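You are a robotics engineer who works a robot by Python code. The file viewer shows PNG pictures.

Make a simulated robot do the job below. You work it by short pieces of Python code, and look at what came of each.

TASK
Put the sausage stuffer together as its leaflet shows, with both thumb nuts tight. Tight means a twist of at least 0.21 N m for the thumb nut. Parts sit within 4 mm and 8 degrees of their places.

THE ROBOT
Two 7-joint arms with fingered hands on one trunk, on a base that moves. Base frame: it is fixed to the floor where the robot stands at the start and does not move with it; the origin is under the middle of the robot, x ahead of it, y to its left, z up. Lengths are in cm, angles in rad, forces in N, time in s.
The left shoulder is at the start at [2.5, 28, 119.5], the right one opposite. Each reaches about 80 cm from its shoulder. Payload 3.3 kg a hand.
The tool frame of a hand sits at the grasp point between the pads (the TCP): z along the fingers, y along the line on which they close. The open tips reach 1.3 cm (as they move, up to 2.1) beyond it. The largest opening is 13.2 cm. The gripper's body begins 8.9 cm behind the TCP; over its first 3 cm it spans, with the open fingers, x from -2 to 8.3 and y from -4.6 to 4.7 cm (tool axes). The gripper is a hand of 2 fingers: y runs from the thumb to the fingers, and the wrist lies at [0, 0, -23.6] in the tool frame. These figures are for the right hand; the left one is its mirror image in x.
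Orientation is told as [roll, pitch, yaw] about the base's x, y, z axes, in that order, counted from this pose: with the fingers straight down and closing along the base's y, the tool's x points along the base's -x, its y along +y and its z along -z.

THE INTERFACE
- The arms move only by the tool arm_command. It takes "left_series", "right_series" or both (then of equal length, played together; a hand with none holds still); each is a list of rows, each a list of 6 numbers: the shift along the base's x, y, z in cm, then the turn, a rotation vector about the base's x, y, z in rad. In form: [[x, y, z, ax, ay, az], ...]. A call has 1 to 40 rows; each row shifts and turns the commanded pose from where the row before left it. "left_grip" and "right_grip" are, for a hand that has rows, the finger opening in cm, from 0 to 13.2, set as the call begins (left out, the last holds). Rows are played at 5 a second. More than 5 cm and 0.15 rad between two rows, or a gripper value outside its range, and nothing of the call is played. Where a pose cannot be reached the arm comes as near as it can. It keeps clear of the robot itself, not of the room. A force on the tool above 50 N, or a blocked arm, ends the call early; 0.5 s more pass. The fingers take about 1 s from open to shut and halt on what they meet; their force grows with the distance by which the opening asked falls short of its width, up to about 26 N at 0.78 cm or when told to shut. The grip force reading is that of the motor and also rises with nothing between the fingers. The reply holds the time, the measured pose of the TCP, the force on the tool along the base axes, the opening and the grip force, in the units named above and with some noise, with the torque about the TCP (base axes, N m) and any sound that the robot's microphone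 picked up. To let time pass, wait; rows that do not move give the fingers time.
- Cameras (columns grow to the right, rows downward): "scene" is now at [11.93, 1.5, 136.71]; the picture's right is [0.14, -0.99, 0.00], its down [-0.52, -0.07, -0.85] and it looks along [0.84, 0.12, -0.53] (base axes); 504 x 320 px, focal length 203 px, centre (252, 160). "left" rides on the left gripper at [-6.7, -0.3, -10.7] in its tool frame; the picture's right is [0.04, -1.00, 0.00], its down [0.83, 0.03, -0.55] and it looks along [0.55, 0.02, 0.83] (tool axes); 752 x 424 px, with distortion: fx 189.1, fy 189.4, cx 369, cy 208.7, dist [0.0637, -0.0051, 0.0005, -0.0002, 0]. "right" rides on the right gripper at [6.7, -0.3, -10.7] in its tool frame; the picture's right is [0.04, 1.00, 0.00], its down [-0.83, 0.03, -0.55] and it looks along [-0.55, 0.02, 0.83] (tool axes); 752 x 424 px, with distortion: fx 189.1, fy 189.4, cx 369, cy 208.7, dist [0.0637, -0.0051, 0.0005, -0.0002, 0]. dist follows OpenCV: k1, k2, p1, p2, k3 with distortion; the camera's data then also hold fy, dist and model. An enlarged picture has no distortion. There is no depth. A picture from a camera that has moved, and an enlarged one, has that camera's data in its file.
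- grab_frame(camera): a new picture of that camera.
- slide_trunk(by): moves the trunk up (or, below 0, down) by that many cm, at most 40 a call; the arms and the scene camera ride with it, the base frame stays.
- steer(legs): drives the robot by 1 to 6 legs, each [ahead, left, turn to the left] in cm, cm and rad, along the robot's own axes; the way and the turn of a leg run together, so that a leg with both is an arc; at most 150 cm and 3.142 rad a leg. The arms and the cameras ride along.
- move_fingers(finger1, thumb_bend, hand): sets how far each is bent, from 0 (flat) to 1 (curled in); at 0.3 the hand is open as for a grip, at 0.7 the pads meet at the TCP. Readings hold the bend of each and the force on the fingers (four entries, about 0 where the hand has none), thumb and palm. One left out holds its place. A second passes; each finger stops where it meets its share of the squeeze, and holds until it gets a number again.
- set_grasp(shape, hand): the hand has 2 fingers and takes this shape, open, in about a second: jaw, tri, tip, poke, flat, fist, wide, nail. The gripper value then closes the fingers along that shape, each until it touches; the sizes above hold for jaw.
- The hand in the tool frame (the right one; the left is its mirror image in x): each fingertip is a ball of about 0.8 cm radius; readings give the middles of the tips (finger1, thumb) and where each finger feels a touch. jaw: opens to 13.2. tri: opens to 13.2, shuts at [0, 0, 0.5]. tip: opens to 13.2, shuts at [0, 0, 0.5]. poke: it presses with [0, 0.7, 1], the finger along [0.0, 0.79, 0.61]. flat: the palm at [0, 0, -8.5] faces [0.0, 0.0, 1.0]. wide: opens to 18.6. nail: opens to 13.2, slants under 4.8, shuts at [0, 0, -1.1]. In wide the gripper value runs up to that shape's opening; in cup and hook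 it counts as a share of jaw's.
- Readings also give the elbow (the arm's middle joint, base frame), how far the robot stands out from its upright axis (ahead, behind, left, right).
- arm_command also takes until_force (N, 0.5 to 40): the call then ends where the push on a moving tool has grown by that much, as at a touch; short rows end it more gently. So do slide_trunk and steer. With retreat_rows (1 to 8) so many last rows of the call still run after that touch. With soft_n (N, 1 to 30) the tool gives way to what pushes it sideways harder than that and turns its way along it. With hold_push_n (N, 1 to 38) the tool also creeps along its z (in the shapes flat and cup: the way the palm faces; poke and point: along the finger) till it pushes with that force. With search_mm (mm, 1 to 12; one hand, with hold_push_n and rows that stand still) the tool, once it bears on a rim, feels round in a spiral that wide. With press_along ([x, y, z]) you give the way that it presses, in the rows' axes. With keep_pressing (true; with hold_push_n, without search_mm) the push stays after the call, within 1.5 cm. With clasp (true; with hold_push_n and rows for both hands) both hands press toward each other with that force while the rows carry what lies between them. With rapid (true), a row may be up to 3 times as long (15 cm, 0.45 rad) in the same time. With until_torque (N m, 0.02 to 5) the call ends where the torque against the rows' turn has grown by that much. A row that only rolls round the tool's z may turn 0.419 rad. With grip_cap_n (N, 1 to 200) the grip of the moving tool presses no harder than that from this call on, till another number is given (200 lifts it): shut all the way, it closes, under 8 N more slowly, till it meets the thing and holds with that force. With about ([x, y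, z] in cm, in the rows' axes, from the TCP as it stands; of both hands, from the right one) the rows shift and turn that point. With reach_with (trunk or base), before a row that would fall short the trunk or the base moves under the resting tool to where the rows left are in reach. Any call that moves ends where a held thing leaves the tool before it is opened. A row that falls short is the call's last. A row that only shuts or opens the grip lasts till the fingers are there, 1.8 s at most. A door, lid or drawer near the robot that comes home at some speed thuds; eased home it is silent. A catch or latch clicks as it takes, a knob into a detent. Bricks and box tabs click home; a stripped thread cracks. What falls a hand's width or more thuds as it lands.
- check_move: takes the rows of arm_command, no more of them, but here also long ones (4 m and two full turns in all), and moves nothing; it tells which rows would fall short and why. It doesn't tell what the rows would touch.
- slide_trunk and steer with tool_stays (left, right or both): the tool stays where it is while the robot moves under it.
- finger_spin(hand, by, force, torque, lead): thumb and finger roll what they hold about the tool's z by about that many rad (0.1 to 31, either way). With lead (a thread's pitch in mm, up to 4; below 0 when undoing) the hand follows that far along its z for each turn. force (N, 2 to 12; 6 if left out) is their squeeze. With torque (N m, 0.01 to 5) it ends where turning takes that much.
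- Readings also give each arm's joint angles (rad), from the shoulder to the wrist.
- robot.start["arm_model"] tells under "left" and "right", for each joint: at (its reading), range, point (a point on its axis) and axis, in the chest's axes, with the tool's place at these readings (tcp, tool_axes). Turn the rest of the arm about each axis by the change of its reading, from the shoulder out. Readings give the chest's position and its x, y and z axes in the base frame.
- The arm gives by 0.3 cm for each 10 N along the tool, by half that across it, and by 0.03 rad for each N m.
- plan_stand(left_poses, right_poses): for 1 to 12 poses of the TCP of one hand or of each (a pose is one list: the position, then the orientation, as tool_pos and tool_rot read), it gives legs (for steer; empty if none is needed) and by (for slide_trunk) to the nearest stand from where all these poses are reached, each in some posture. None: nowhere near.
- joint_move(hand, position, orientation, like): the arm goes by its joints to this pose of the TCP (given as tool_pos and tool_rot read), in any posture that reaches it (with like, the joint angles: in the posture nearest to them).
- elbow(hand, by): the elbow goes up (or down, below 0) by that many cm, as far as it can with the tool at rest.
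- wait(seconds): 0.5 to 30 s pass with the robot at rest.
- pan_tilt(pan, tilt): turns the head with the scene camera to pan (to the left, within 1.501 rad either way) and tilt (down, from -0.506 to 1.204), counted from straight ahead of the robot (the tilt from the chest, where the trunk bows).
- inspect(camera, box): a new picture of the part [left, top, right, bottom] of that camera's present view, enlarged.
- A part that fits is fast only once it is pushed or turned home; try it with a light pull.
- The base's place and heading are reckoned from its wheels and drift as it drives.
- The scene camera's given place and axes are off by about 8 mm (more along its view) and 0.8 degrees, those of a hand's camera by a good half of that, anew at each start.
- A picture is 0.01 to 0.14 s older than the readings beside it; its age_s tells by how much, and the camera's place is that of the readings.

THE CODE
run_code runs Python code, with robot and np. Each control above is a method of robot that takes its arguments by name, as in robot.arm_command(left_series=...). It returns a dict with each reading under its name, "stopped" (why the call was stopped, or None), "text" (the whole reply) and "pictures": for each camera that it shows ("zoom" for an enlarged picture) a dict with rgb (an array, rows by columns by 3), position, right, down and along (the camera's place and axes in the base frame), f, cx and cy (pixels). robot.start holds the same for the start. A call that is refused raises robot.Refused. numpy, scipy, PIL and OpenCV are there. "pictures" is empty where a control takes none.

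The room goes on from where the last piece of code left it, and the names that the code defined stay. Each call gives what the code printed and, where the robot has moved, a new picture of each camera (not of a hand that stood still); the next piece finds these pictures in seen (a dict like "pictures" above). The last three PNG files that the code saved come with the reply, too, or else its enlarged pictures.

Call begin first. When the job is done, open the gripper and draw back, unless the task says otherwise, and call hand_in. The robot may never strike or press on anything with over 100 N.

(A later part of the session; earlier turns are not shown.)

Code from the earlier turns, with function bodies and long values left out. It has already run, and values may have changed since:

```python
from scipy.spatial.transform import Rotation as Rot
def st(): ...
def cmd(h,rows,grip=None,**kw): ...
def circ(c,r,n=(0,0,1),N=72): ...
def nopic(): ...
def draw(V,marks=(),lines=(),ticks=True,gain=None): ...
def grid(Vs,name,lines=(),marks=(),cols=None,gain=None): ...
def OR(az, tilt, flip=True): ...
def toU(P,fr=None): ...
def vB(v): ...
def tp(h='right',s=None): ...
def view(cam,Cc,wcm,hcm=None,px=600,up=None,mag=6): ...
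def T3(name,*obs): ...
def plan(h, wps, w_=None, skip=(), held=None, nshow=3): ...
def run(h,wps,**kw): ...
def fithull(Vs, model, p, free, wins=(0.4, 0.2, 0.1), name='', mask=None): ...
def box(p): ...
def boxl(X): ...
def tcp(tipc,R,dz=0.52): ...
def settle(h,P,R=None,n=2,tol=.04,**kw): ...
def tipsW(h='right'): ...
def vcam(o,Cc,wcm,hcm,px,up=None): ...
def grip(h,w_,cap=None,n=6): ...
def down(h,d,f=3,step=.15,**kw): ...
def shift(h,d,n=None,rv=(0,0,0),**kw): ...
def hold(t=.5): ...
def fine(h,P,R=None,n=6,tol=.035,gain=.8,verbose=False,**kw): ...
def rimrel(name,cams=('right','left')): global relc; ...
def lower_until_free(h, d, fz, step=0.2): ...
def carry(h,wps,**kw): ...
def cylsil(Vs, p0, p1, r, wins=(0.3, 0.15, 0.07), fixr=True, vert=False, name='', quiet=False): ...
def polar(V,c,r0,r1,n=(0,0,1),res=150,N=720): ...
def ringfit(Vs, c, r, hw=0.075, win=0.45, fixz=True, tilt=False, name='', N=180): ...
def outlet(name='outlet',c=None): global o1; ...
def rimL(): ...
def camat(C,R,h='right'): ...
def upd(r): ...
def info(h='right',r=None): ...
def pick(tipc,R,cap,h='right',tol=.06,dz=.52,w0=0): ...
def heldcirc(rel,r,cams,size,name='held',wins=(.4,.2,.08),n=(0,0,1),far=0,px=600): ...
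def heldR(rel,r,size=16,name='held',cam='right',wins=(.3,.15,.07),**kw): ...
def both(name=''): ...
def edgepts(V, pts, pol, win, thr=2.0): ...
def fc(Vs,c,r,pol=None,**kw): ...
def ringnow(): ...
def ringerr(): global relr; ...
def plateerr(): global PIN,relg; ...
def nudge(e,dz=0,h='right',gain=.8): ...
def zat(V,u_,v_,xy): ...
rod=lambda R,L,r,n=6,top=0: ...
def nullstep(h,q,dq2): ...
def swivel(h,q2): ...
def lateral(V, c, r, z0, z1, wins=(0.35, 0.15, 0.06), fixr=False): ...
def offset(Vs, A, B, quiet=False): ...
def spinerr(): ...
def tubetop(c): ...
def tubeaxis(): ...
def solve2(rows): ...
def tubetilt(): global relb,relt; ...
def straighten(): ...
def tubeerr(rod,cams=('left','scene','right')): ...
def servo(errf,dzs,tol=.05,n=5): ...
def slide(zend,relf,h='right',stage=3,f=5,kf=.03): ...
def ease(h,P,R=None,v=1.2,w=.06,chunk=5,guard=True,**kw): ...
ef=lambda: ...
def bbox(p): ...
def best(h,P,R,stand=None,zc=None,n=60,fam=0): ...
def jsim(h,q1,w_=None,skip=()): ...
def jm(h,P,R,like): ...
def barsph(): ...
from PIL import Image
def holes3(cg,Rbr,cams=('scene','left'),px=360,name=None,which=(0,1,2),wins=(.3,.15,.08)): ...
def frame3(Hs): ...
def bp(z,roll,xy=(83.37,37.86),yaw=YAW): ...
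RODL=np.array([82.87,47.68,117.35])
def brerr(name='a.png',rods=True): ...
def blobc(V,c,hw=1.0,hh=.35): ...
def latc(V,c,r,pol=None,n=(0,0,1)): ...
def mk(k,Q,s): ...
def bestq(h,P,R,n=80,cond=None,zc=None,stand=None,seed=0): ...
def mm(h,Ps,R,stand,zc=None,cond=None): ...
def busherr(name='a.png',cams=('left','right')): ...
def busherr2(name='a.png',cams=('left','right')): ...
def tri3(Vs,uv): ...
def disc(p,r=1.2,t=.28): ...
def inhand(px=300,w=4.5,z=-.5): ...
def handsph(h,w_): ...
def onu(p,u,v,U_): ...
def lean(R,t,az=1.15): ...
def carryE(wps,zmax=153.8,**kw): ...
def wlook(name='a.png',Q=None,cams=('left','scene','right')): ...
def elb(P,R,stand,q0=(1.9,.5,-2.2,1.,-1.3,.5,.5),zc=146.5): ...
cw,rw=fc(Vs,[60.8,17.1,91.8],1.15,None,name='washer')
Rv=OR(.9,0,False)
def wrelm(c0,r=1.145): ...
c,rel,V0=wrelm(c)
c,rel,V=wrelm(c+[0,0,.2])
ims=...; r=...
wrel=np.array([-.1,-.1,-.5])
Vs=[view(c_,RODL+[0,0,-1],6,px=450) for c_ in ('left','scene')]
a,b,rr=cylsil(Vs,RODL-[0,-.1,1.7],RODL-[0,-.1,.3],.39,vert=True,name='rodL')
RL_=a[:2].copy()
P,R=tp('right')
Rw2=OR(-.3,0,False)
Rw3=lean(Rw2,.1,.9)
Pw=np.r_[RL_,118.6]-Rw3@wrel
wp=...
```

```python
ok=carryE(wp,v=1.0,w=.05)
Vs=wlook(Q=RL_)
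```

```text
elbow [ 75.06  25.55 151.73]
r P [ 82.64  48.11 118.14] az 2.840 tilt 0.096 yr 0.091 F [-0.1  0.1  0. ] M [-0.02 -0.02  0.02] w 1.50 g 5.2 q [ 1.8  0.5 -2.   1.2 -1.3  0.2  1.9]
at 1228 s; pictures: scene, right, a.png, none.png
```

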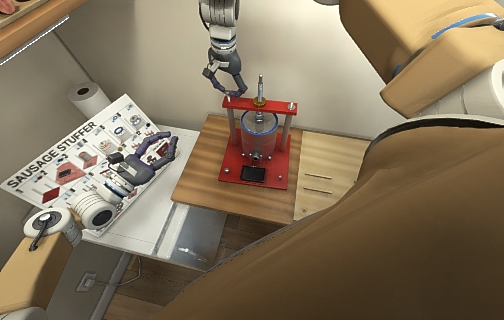

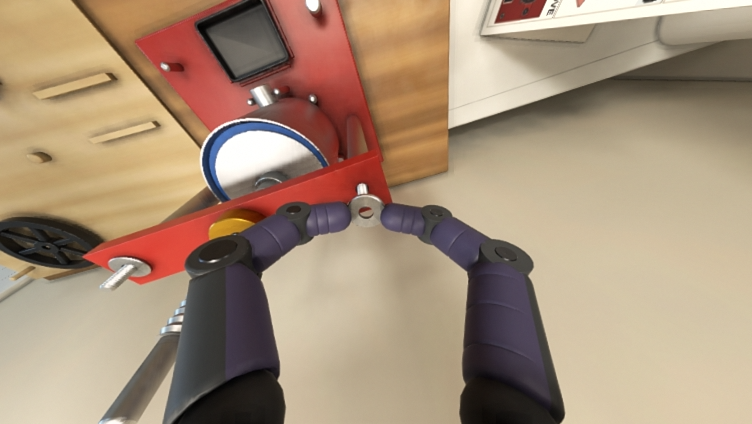

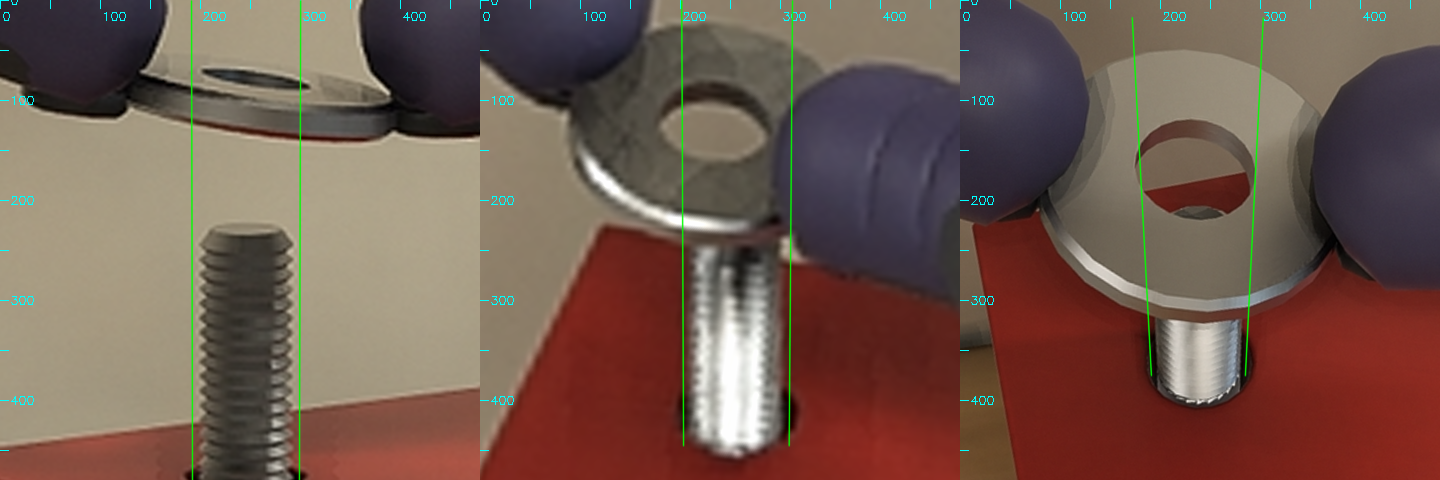

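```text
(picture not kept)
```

```python
rv=Rot.from_matrix(lean(np.eye(3),-.04,1.2)).as_rotvec()
cmd('right',[np.r_[vB([.22/3,-.07/3,-.45/3]),vB(rv/3)]]*3+[[0]*6]*2,until_force=3);info();print(toU(st()['right_elbow']));Vs=wlook(Q=RL_)
```

```text
r P [ 82.81  47.99 117.68] az 2.842 tilt 0.060 yr 0.051 F [ 0.8  0.6 -0.8] M [-0.01  0.02  0.  ] w 1.50 g 5.2 q [ 1.8  0.5 -2.   1.1 -1.3  0.3  1.9]
[ 74.25  27.27 151.41]
at 1230 s; pictures: scene, right, a.png, none.png
```

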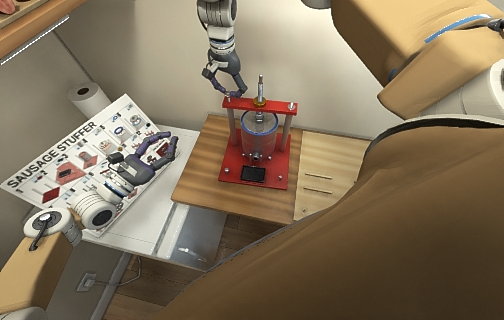

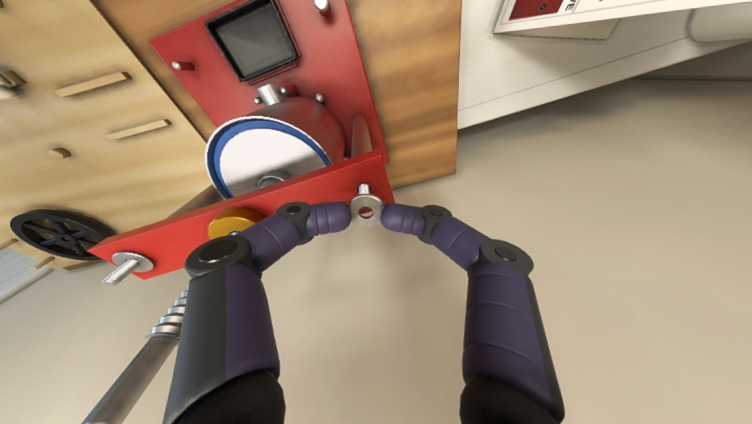

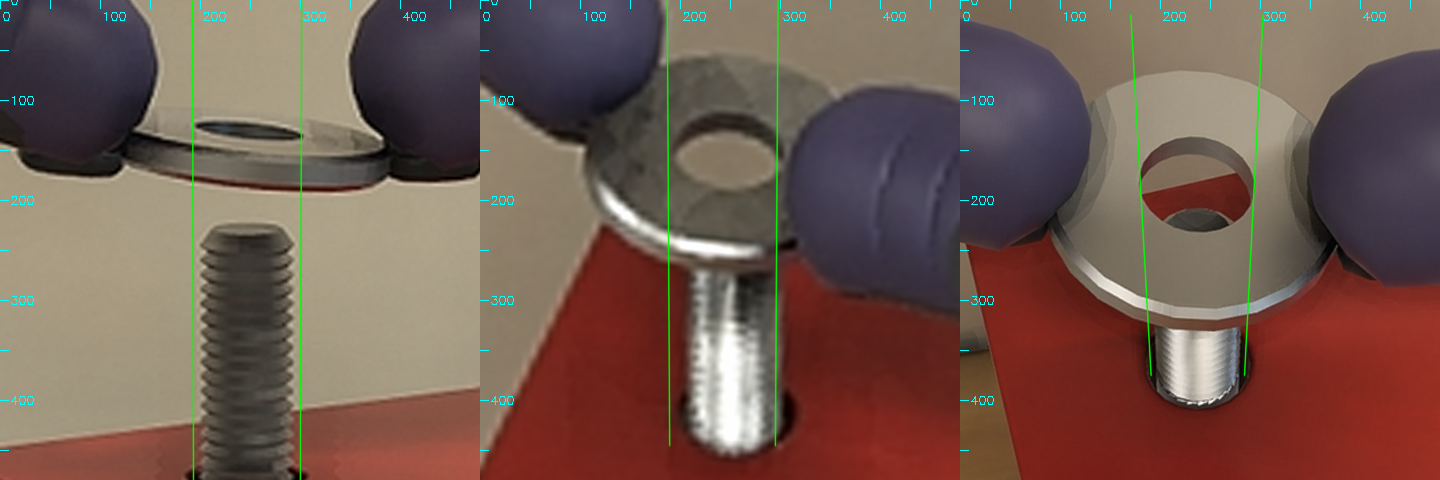

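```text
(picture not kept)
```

```python
nudge([.03,-.02],-.35,gain=1);info();Vs=wlook('b.png',Q=RL_)
```

```text
r P [ 82.89  47.97 117.2 ] az 2.842 tilt 0.060 yr 0.051 F [-0.  -0.2  0.4] M [-0.01  0.02  0.  ] w 1.50 g 4.7 q [ 1.8  0.5 -2.   1.1 -1.3  0.3  1.9]
at 1231 s; pictures: scene, right, b.png, none.png
```

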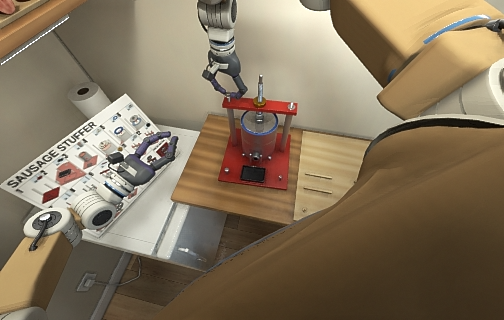

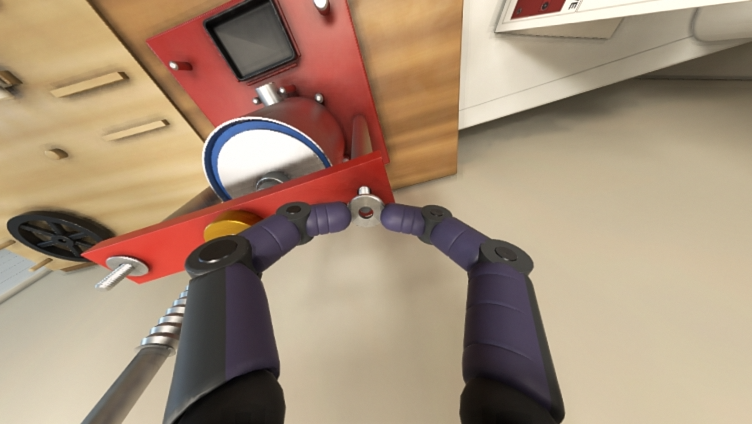

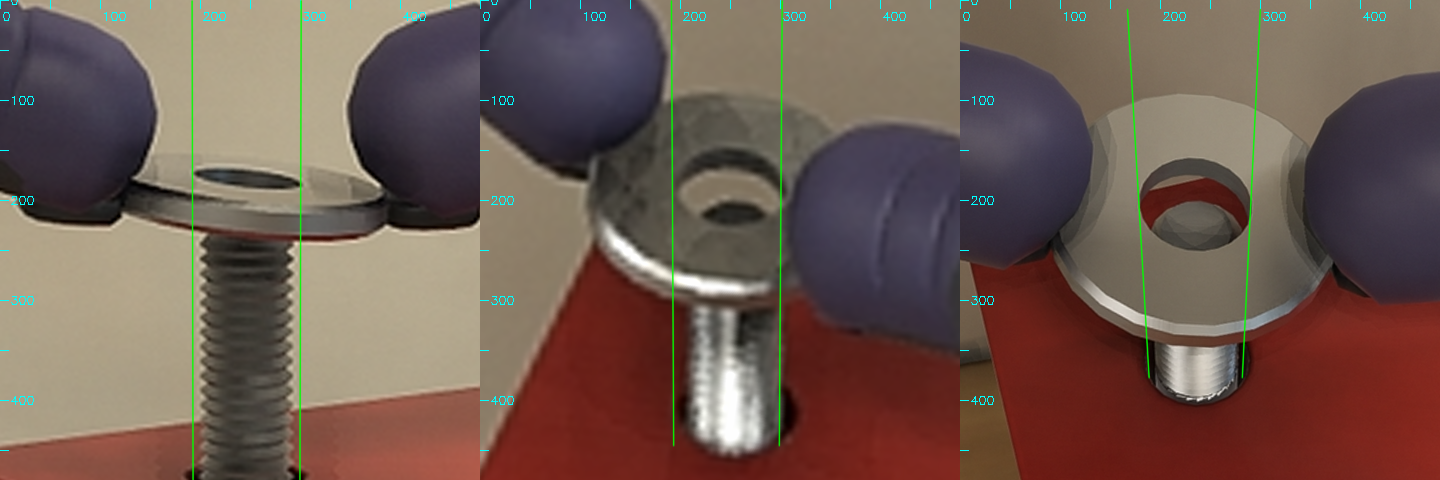

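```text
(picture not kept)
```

```python
r=down('right',.8,f=2.5,step=.1);info()
if not r['stopped']:
    r=down('right',1.7,f=3,step=.12);info()
Vs=[view(k,np.r_[RL_,116],5,px=480) for k in ('left','scene','right')];grid(Vs,'a.png');nopic()
```

```text
r P [ 83.05  47.97 116.42] az 2.842 tilt 0.060 yr 0.051 F [-0.4  0.3 -0.4] M [-0.02 -0.02  0.03] w 1.50 g 4.3 q [ 1.8  0.5 -2.   1.1 -1.3  0.3  1.9]
  >> t=1236.1 stopped in row 15 (right hand): the force on the tool changed by as much as was asked; the commanded pose now lies on the row's line, as far along as the tool got
r P [ 82.94  47.87 114.99] az 2.841 tilt 0.059 yr 0.049 F [-1.1 -1.   0.7] M [-0.02  0.01  0.01] w 1.50 g 4.9 q [ 1.7  0.4 -2.   1.1 -1.2  0.3  1.9]
at 1236 s; pictures: scene, right, a.png, none.png
```

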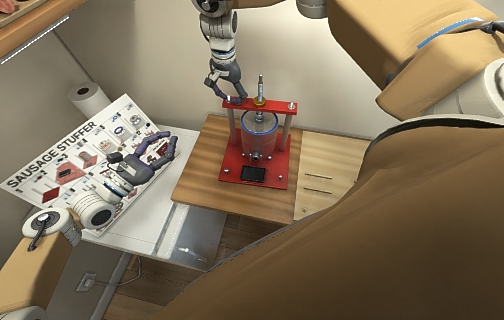

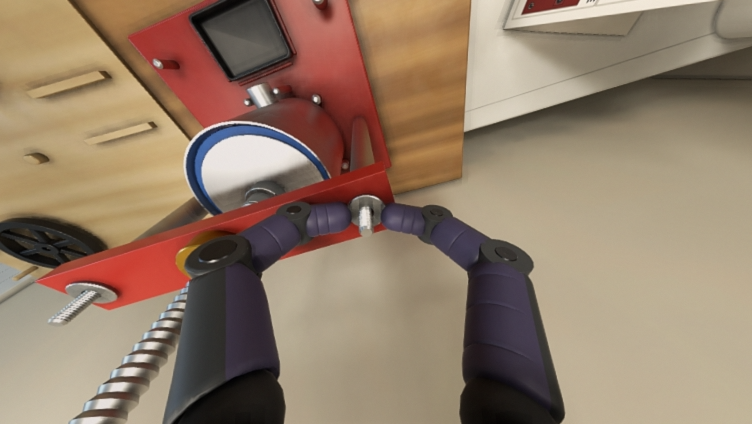

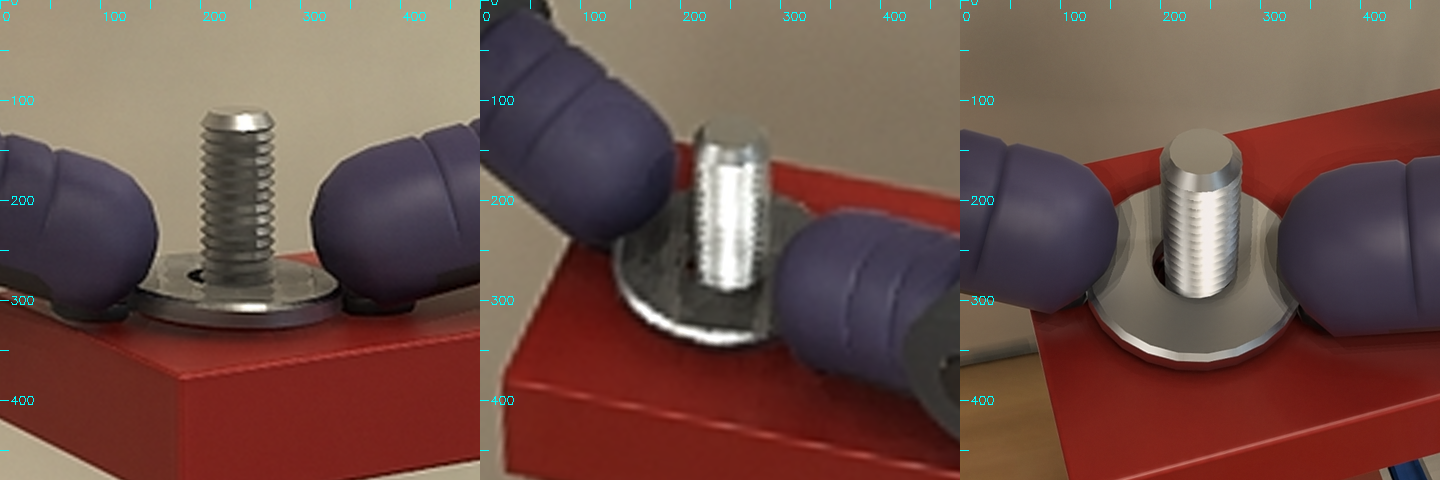

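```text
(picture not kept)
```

```python
cmd('right',[[0,0,.08,0,0,0]]);grip('right',2.8,5,5)
shift('right',[0,0,3.0],n=5)
wpb=[([79.5,48,118.4],lean(Rw2,.2,.9)),([74,44,116],lean(OR(0,0,False),.3,1)),([69,33,108],lean(OR(.4,0,False),.3,1)),([66,20,101],lean(OR(.8,0,False),.2,.8)),([63,5,100],OR(.9,0,False)),([61,-5.3,97],OR(.9,0,False))]
plan('right',wpb+[([61,-5.3,92.7],OR(.9,0,False))],nshow=2)
ok=carryE(wpb[:4],v=1.6,w=.07)
upd(robot.set_grasp(shape='tip',hand='right'));r=grip('right',4.6,8,5);print(r['right_fingertips'])
ok=carryE(wpb[4:],v=1.6,w=.07)
V=view('left',np.r_[RL_,116],5,px=450)
Vs=[view(k,[61,-5.3,92],6,px=450) for k in ('left','right')];grid([V]+Vs,'a.png');nopic()
```

```text
-> [ 79.5  48.  118.4] margin 0.19 [ 1.8  0.6 -1.9  1.5 -1.2  0.1  2.1] shelf-elbow 1.1; rodL-tip 2.1
 -> [ 74.  44. 116.] margin 0.23 [ 1.8  0.8 -1.9  2.  -1.2 -0.2  2.1] shelf-elbow 1.5; rodL-tip 3.6
 -> [ 69.  33. 108.] margin 0.16 [ 1.4  1.  -1.9  2.4 -1.2 -0.6  1.8] shelf-elbow 3.6; cyl-j2 6.0
 -> [ 66.  20. 101.] margin 0.11 [ 0.5  1.3 -1.4  2.4 -0.9 -0.9  0.8] cyl-tip 8.7; pegR-tip 9.7
 -> [ 63.   5. 100.] margin 0.13 [-0.1  1.7 -1.3  2.3 -0.2 -0.7  0.1] noz-j2 6.3; shelf-elbow 6.5
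 -> [61.  -5.3 97. ] margin 0.21 [-0.4  1.6 -1.6  2.1  0.4 -0.4 -0.2] noz-tip 5.8; shelf-elbow 6.4
 -> [61.  -5.3 92.7] margin 0.50 [-0.3  1.5 -1.5  1.9  0.3 -0.4 -0.1] table-tip 2.2; noz-tip 8.4
  check: every row is in reach
elbow [ 76.24   2.6  141.31]
r P [ 65.97  19.95 101.01] az -2.332 tilt 0.200 yr -0.001 F [-0.2  0.9  0.2] M [ 0.01 -0.03  0.05] w 2.88 g 0.1 q [ 1.1  1.3 -2.2  2.4 -0.6 -0.9  0.8]
[[0.01, 3.08, 0.5], [-0.04, -3.14, 0.51]]
elbow [ 71.54  -6.62 144.94]
r P [60.96 -5.29 97.06] az -2.240 tilt 0.007 yr 0.007 F [ 0.1 -0.2 -0.1] M [ 0.03  0.01 -0.01] w 4.68 g 0.0 q [ 0.5  1.6 -2.4  2.1  0.4 -0.4 -0.2]
at 1268 s; pictures: scene, right, a.png, none.png
```

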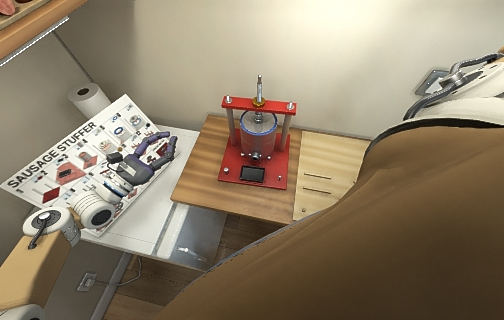

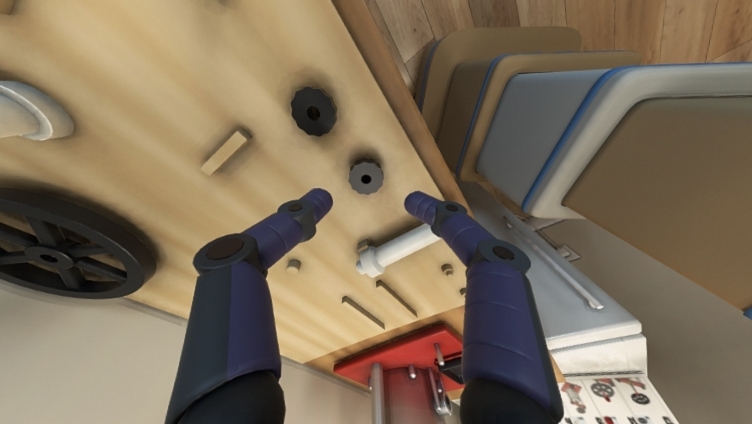

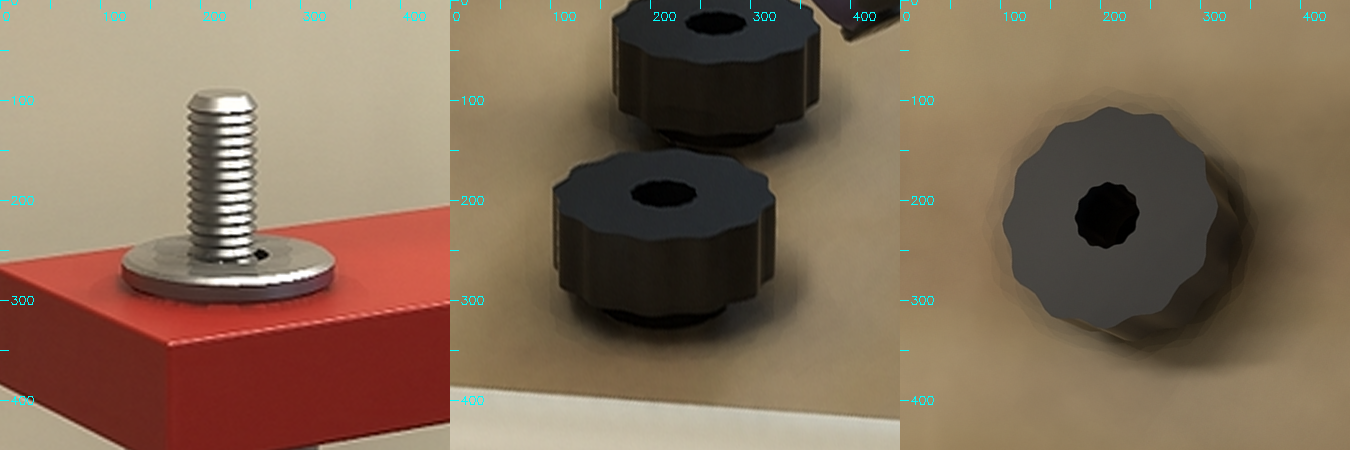

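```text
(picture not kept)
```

```python
cn,rn=fc(Vs,[61.05,-5.15,92.5],.43,'dark',name='nuthole')
Rn=OR(.9,0,False)
fine('right',np.r_[cn[:2],94.3],Rn,n=4,tol=.05)
Vs=[view(k,[61,-5.3,92],6,px=450) for k in ('left','right')]
cn,rn=fc(Vs,cn,.43,'dark',name='nuthole')
ok=pick(cn-[0,0,.55],Rn,8);print(tipsW())
P,R=tp('right')
Vs=[view(k,[61,-5.3,92],7,px=500) for k in ('left','right')]
cn2,rn=fc(Vs,cn,.43,'dark',name='nuthole');print(R.T@(cn2-P))
grid(Vs,'a.png',lines=[circ(cn,rn)],marks=list(tipsW()));nopic()
```

```text
nuthole      [61.03 -5.22 92.48] r 0.434 med 0.009 n 172 
nuthole      [60.93 -5.22 92.47] r 0.433 med 0.009 n 148 
pos err [-0.01  0.    0.01]
r P [60.94 -5.23 92.43] az -2.243 tilt 0.009 yr -0.005 F [ 0.4 -0.2 -0.1] M [-0.04 -0.01  0.01] w 2.66 g 8.2 q [ 0.3  1.4 -2.3  1.9  0.4 -0.5 -0.1]
  forces [6.4, 0.1, 0.0, 0.1, 6.4, 0.0] touch [[0.03, 1.51, 0.42], [-0.05, -1.46, 0.34]]
[[59.32 -3.97 91.92]
 [62.49 -6.57 92.06]]
nuthole      [60.8  -5.06 92.5 ] r 0.431 med 0.009 n 154 
[-0.04  0.21 -0.07]
at 1277 s; pictures: scene, right, a.png, none.png
```

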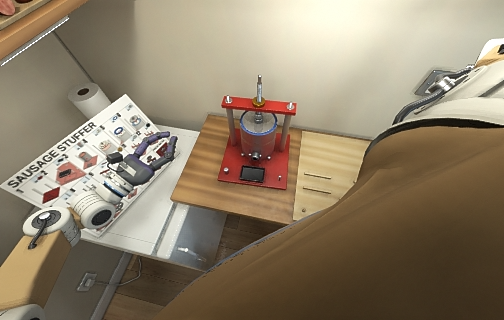

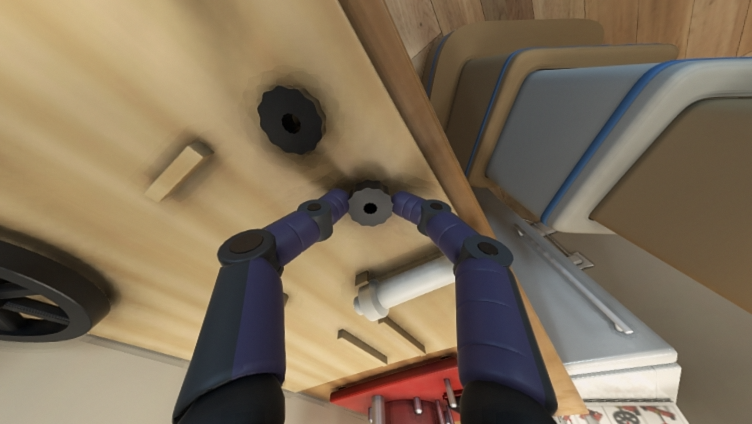

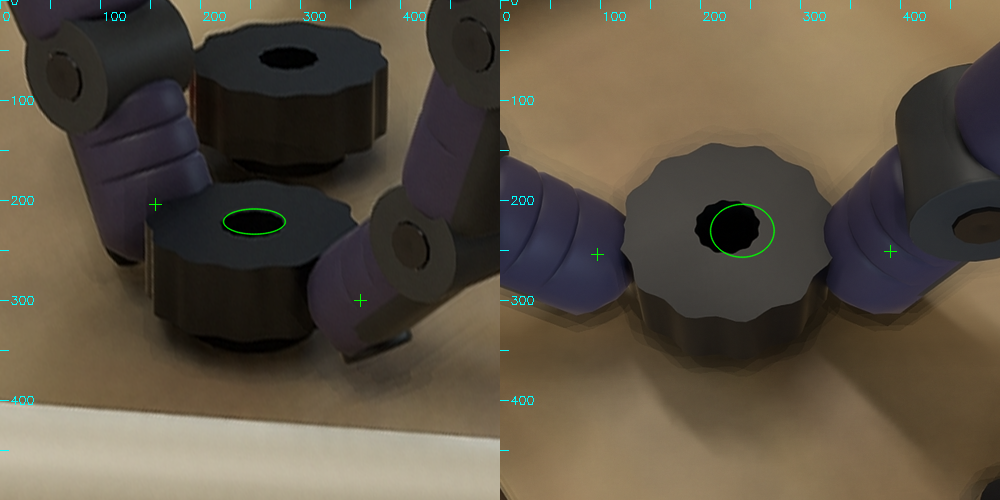

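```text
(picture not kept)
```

```python
ims=[inhand(380,5,0)]
cmd('right',[[0,0,.2,0,0,0]]*4+[[0]*6])
for i in range(2):
    r=hold(5);print(r['right_width'],r['right_finger forces'],r.get('right_touch'),r['right_fingertips']);ims.append(inhand(380,5,0))
P,R=tp('right');ims.append(view('left',P-[0,0,.5],5,px=380))
cn2,rn=fc(ims[-2:],P+[-.1,.1,0],.43,'dark',name='nuthole');nrel=R.T@(cn2-P);print(nrel)
grid(ims,'a.png');nopic()
Rn2=OR(.6,0,False)
wp=[(P+[0,0,4],Rn),([64,7,101],lean(Rn,.1,.8)),([67,21,103],lean(Rn,.2,.8)),([69,33,109],lean(Rn2,.3,1)),([74,44,117.5],lean(Rn2,.3,1)),([79.5,47.5,120],lean(Rn2,.2,.9)),(np.r_[RL_,119.7],lean(Rn2,.05,.9)),(np.r_[RL_,119.2],Rn2)]
plan('right',wp,w_=2.7,nshow=2)
```

```text
2.66 [6.4, 0.0, 0.0, 0.1, 6.4, 0.1] [[0.12, 1.47, 0.49], [-0.12, -1.37, 0.42]] [[0.03, 2.06, 0.5], [0.09, -2.05, 0.38]]
2.66 [6.4, 0.0, 0.1, 0.0, 6.4, 0.1] [[0.11, 1.48, 0.52], [-0.05, -1.41, 0.42]] [[0.03, 2.06, 0.5], [0.09, -2.05, 0.38]]
nuthole      [60.83 -5.11 93.35] r 0.432 med 0.009 n 173 
[-0.06  0.05 -0.07]
 -> [60.84 -5.19 97.28] margin 0.42 [-0.3  1.6 -1.6  2.1  0.4 -0.5 -0.2] table-tip 2.5; shelf-elbow 8.3
 -> [ 64.   7. 101.] margin 0.14 [-0.2  1.7 -1.3  2.4  0.  -0.7  0. ] noz-tip 4.5; table-tip 5.5
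 -> [ 67.  21. 103.] margin 0.08 [ 0.5  1.3 -1.3  2.4 -1.1 -0.8  0.9] noz-tip 6.4; shelf-elbow 6.5
 -> [ 69.  33. 109.] margin 0.09 [ 1.5  1.  -1.9  2.4 -1.2 -0.6  1.6] cyl-tip 7.1; bridge0-j1 9.1
 -> [ 74.   44.  117.5] margin 0.16 [ 1.8  0.7 -1.9  2.  -1.2 -0.2  1.5] shelf-elbow 1.5; bridge4-tip 4.9
 -> [ 79.5  47.5 120. ] margin 0.24 [ 1.9  0.6 -2.   1.5 -1.2  0.1  1.3] shelf-elbow -0.4; rodL-tip 2.3
 -> [ 82.71  47.75 119.7 ] margin 0.18 [ 1.9  0.4 -2.1  1.1 -1.3  0.4  1. ] shelf-elbow -0.4; rodL-tip 1.5
 -> [ 82.71  47.75 119.2 ] margin 0.17 [ 1.8  0.3 -2.2  0.9 -1.3  0.5  0.9] shelf-elbow 0.3; rodL-tip 1.2
  check: every row is in reach
at 1288 s; pictures: scene, right, a.png, none.png
```

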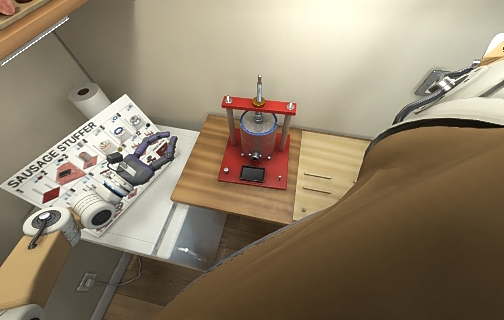

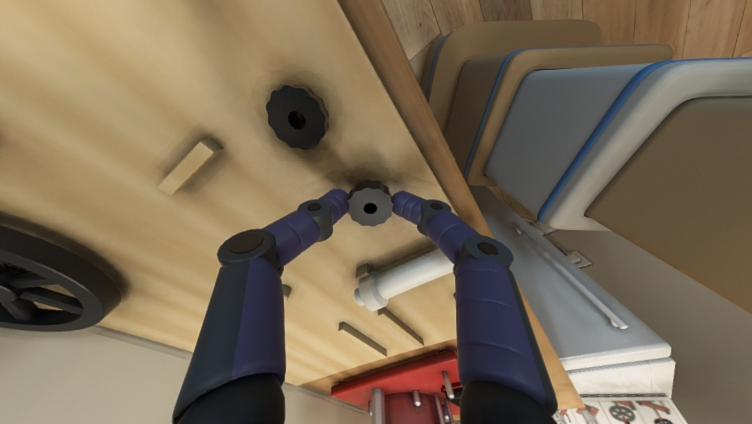

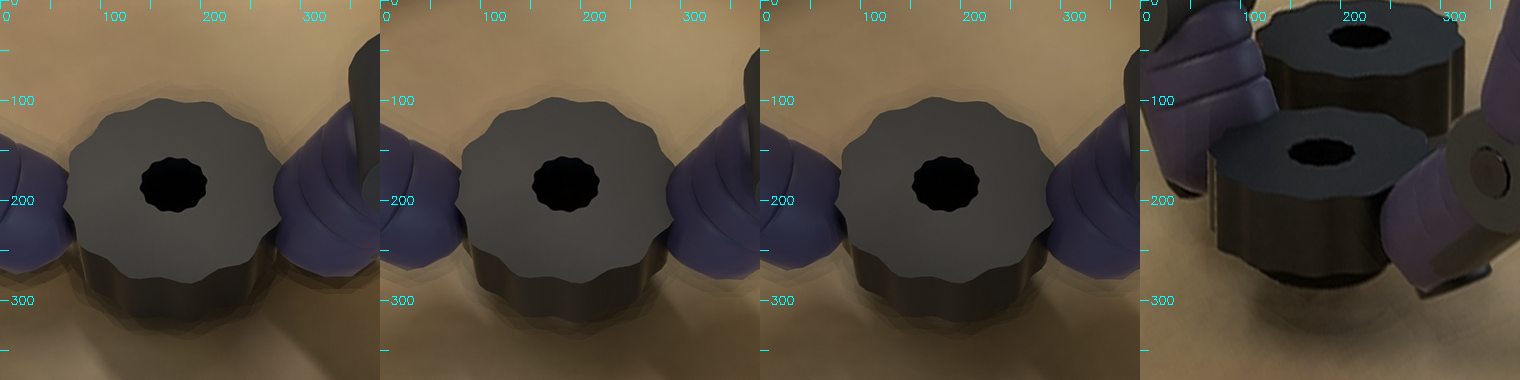

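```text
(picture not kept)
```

```python
Rn2=OR(0.2,0,False)
wp=[(P+[0,0,4],Rn),([66,7,100.5],lean(Rn,.1,.8)),([69,21,103],lean(Rn,.2,.8)),([70.5,33,109.5],lean(Rn2,.3,1)),([75,44,117],lean(Rn2,.33,1)),([79.5,47.5,119.6],lean(Rn2,.25,.9)),(np.r_[RL_+[.15,.15],119.6],lean(Rn2,.1,.9)),(np.r_[RL_+[.15,.15],119.5],Rn2)]
ok=carryE(wp,zmax=154.2,v=1.2,w=.06)
def nlook(name='a.png',Q=None,zc=117.6):
    P,R=tp('right');c=P+R@nrel;ims=[];Vs=[view(k,np.r_[Q,zc],5,px=500) for k in ('left','scene','right')]
    for V in Vs:
        n,a,rr,sd=lateral(V,np.r_[Q,0],.38,115.7,116.1 if V['cam']!='left' else 116.9);n3=np.r_[n,0];cc=np.r_[Q,0]+n3*(a-Q@n)
        ims.append(draw(V,(),[np.array([cc+s*.43*n3+[0,0,115.4],cc+s*.43*n3+[0,0,120]]) for s in (1,-1)]))
    Image.fromarray(np.hstack(ims)).save(name);nopic();return Vs
Vs=nlook(Q=RL_)
```

```text
elbow [ 73.03  28.82 152.63]
r P [ 82.93  47.9  119.59] az -2.943 tilt 0.001 yr -0.001 F [ 0.2  0.4 -0.5] M [ 0.03 -0.04 -0.04] w 2.63 g 8.0 q [ 1.8  0.4 -2.1  1.  -1.3  0.5  1.3]
at 1318 s; pictures: scene, right, a.png, none.png
```

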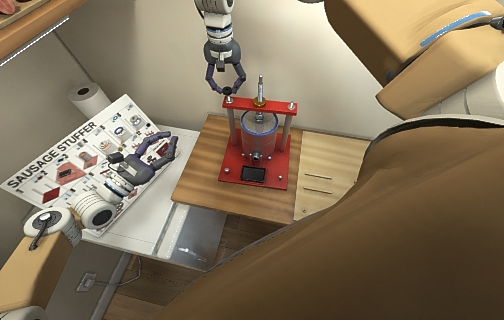

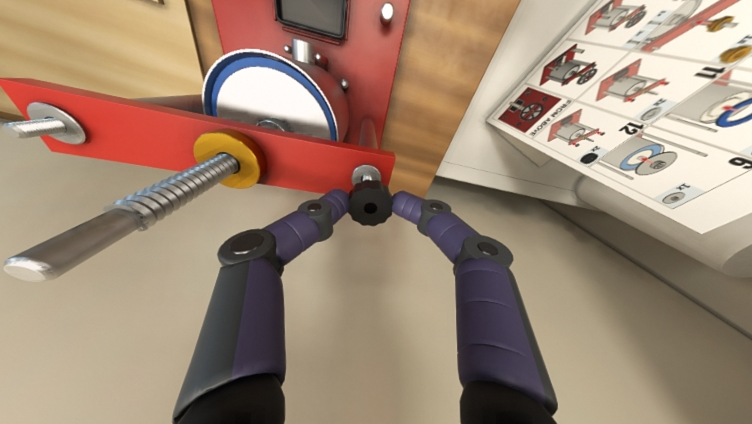

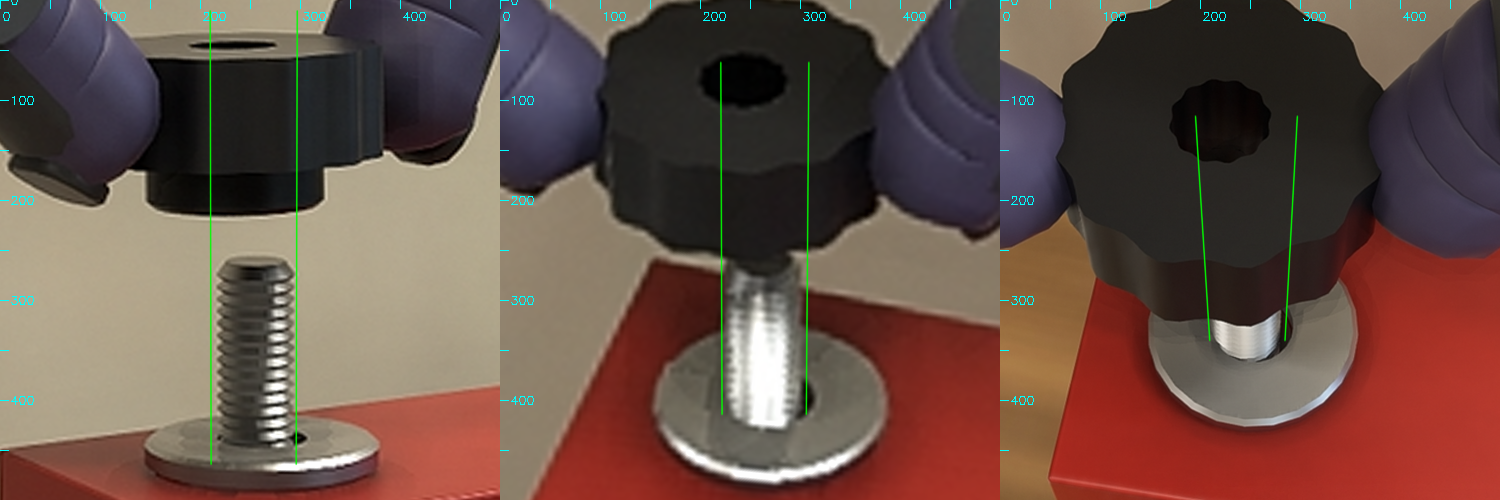

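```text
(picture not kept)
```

```python
nudge([.02,-.18],-.2,gain=1);info();Vs=nlook(Q=RL_)
```

```text
r P [ 82.99  47.73 119.29] az -2.943 tilt 0.001 yr -0.001 F [0.1 0.3 0.1] M [-0.   -0.02  0.01] w 2.63 g 8.2 q [ 1.8  0.4 -2.1  1.  -1.3  0.4  1.3]
at 1319 s; pictures: scene, a.png, none.png
```

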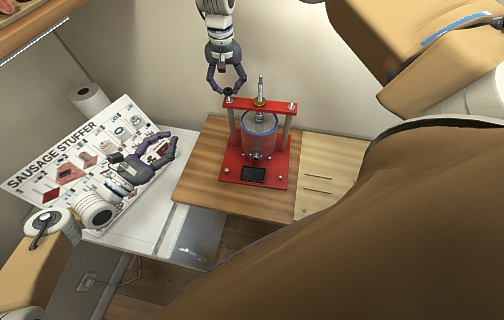

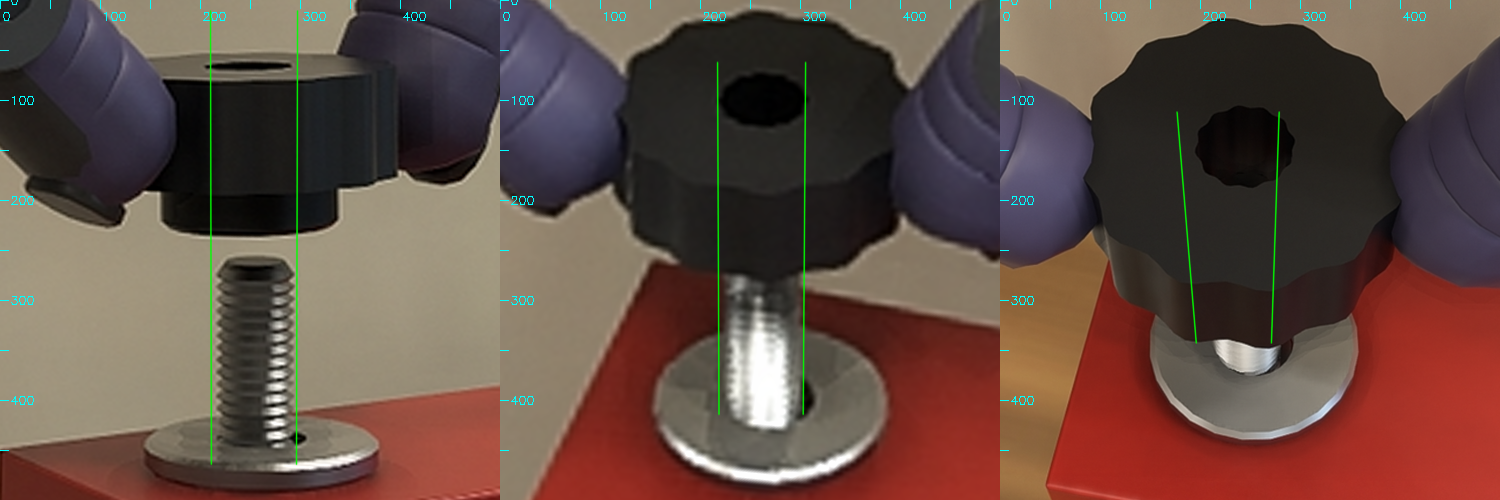

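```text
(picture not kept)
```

```python
r=cmd('right',[np.r_[vB([0,-.003,-.07]),0,0,0]]*12,until_force=2.0);hold(.5);info();Vs=nlook(Q=RL_)
```

```text
r P [ 82.84  47.64 118.3 ] az -2.943 tilt 0.001 yr -0.001 F [ 0.4 -0.6 -1. ] M [-0.01 -0.01 -0.01] w 2.63 g 7.7 q [ 1.8  0.4 -2.1  1.  -1.3  0.4  1.3]
at 1322 s; pictures: scene, right, a.png, none.png
```

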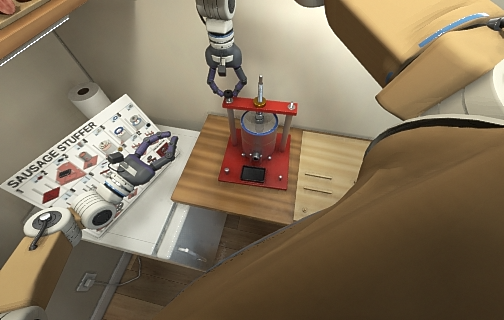

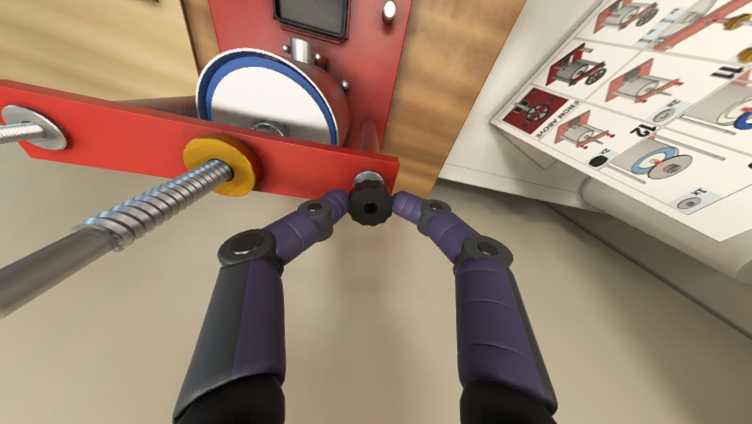

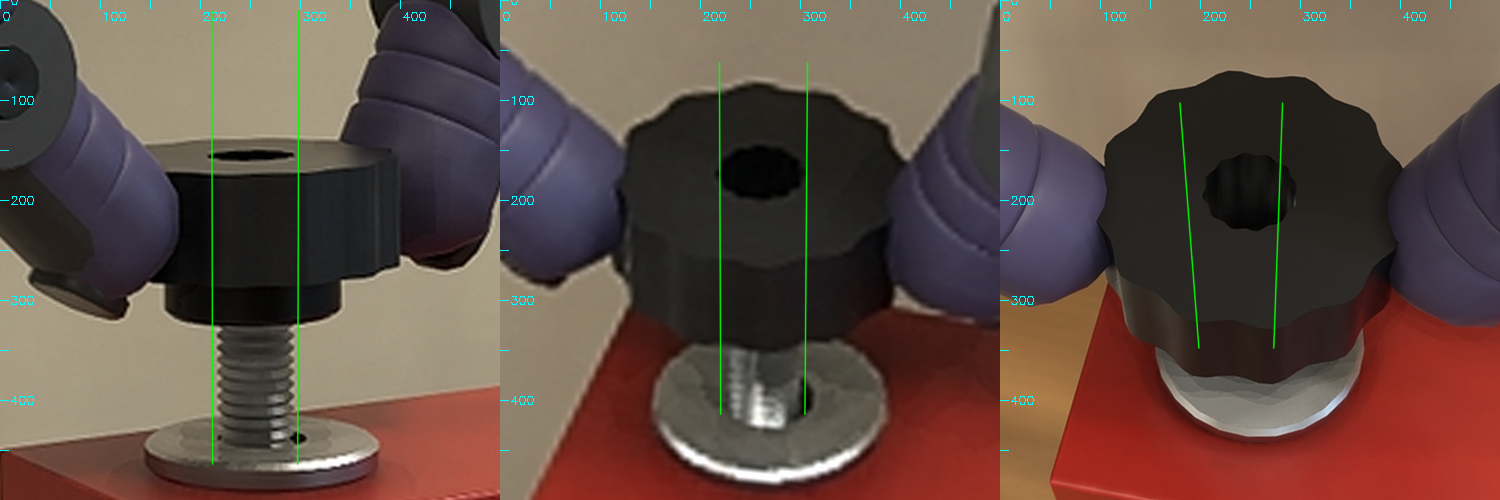

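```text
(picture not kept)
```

```python
r=cmd('right',[np.r_[vB([0,0,-.07]),0,0,0]]*20,until_force=2.5);hold(.5);info();Vs=nlook(Q=RL_,zc=116.8)
```

```text
>> t=1325.3 stopped in row 16 (right hand): the force on the tool changed by as much as was asked; the commanded pose now lies on the row's line, as far along as the tool got
r P [ 82.68  47.62 117.68] az -2.943 tilt 0.001 yr -0.001 F [ 0.8 -0.9 -0.7] M [-0.01  0.    0.  ] w 2.60 g 7.9 q [ 1.8  0.4 -2.1  1.  -1.3  0.4  1.3]
at 1326 s; pictures: scene, right, a.png, none.png
```

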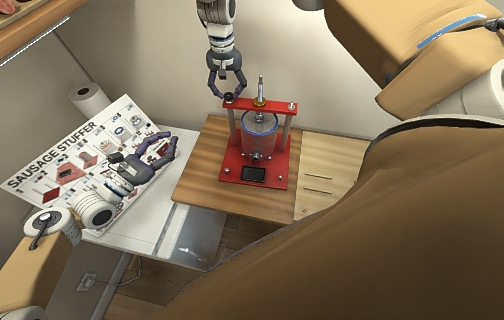

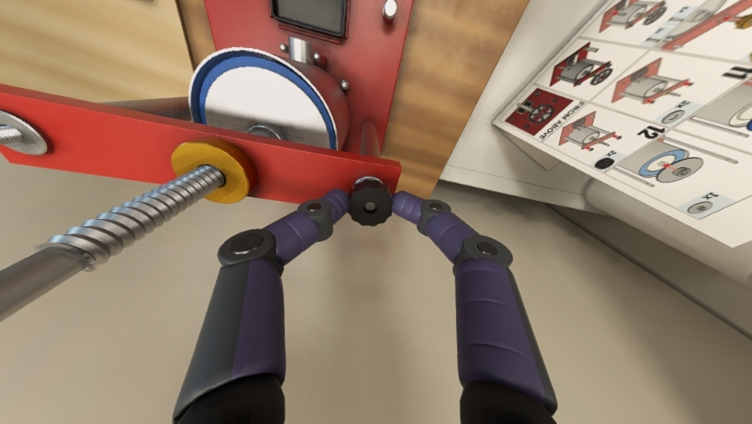

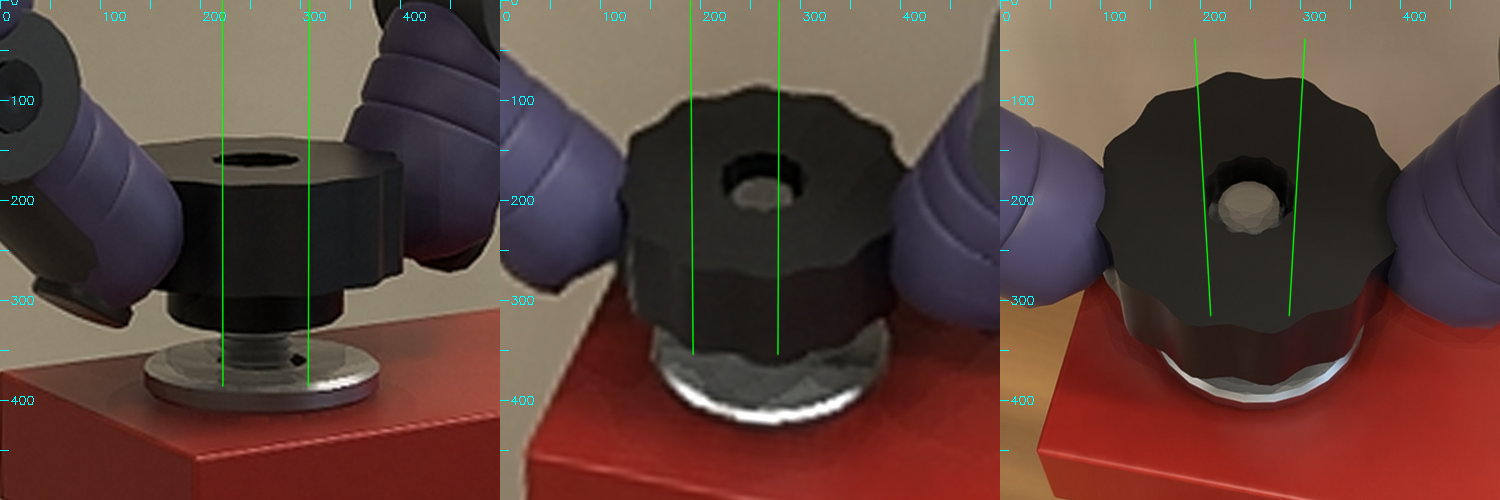

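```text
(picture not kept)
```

```python
def gap(Q,name='a.png'):
    Vs=[view(k,np.r_[Q,116.4],5,px=500) for k in ('left','right')];grid(Vs,name);nopic()
r=upd(robot.finger_spin(hand='right',by=6.3,force=6,torque=0.1,lead=1.25));print(r['text'][:600]);info();gap(RL_)
```

```text
>> t=1352.2 fingers rolled: 6.301
  >> t=1352.2 strokes: 3
t: 1352.2
left_tool_pos: [54.03, 68.83, 116.48]
left_tool_rot: [3.098, -1.52, 2.95]
left_ft_force: [-0.2, -0.3, -0.2]
left_mean force: [0.05, 0.17, -0.06]
left_moment: [0.01, 0.03, -0.01]
left_width: 0.98
left_grasp_force: 0.0
left_shape: jaw
left_bend: [0.67, 0.67]
left_finger forces: [0.0, 0.1, 0.0, 0.1, 0.1, 0.0]
left_fingertips: [[0.01, 1.32, 0.55], [-0.04, -1.39, 0.48]]
left_joint angles: [0.705, -0.082, -0.525, 0.606, -0.904, 0.456, 1.506]
left_elbow: [11.08, 63.54, 126.65]
right_tool_pos: [74.27, 60.32, 117.33]
right_tool_rot: [0.002, 0.008, 0.349]
right_ft_force: [0.1, -0.3, 0.3]
right
r P [ 82.93  47.55 117.33] az -2.955 tilt 0.008 yr 0.002 F [ 0.1 -0.3  0.3] M [-0.01 -0.03  0.  ] w 3.61 g 0.1 q [ 1.7  0.4 -1.9  0.9 -1.4  0.3  1.2]
at 1352 s; pictures: scene, right, a.png, none.png
```

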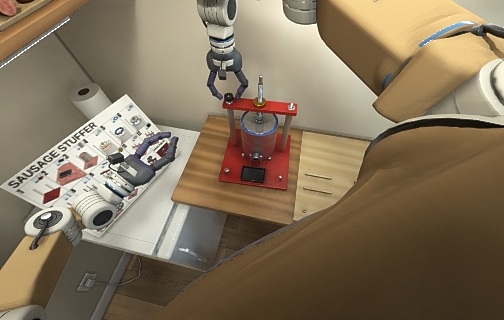

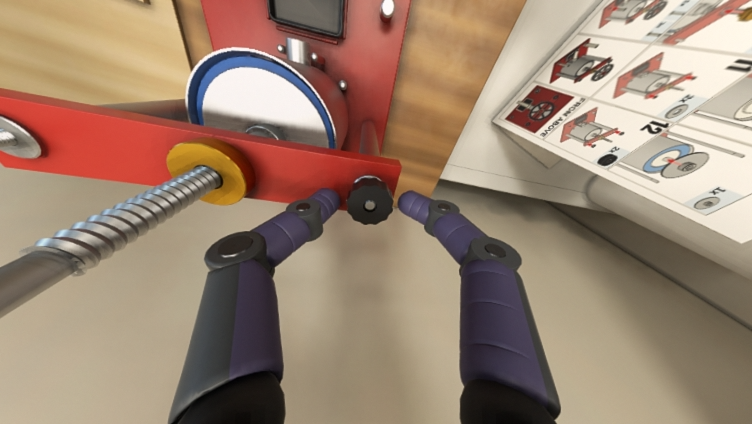

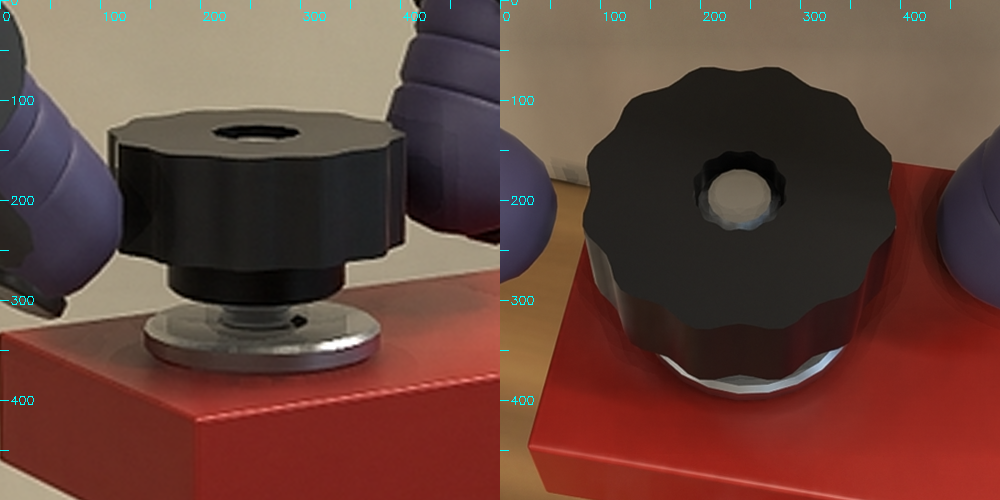

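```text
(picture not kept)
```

```python
r=upd(robot.finger_spin(hand='right',by=18,force=7,torque=0.12,lead=1.25));print(r['stopped']);info();print(toU(st()['right_elbow']));gap(RL_)
```

```text
>> t=1418.9 fingers rolled: 17.994
  >> t=1418.9 strokes: 7
None
r P [ 82.9   47.83 117.14] az -2.110 tilt 0.020 yr 0.019 F [ 0.1 -0.   0.2] M [-0.   -0.01  0.  ] w 3.37 g 0.0 q [ 1.8  0.4 -2.2  1.  -1.3  0.5  0.5]
[ 73.24  28.84 151.82]
at 1419 s; pictures: scene, right, a.png, none.png
```

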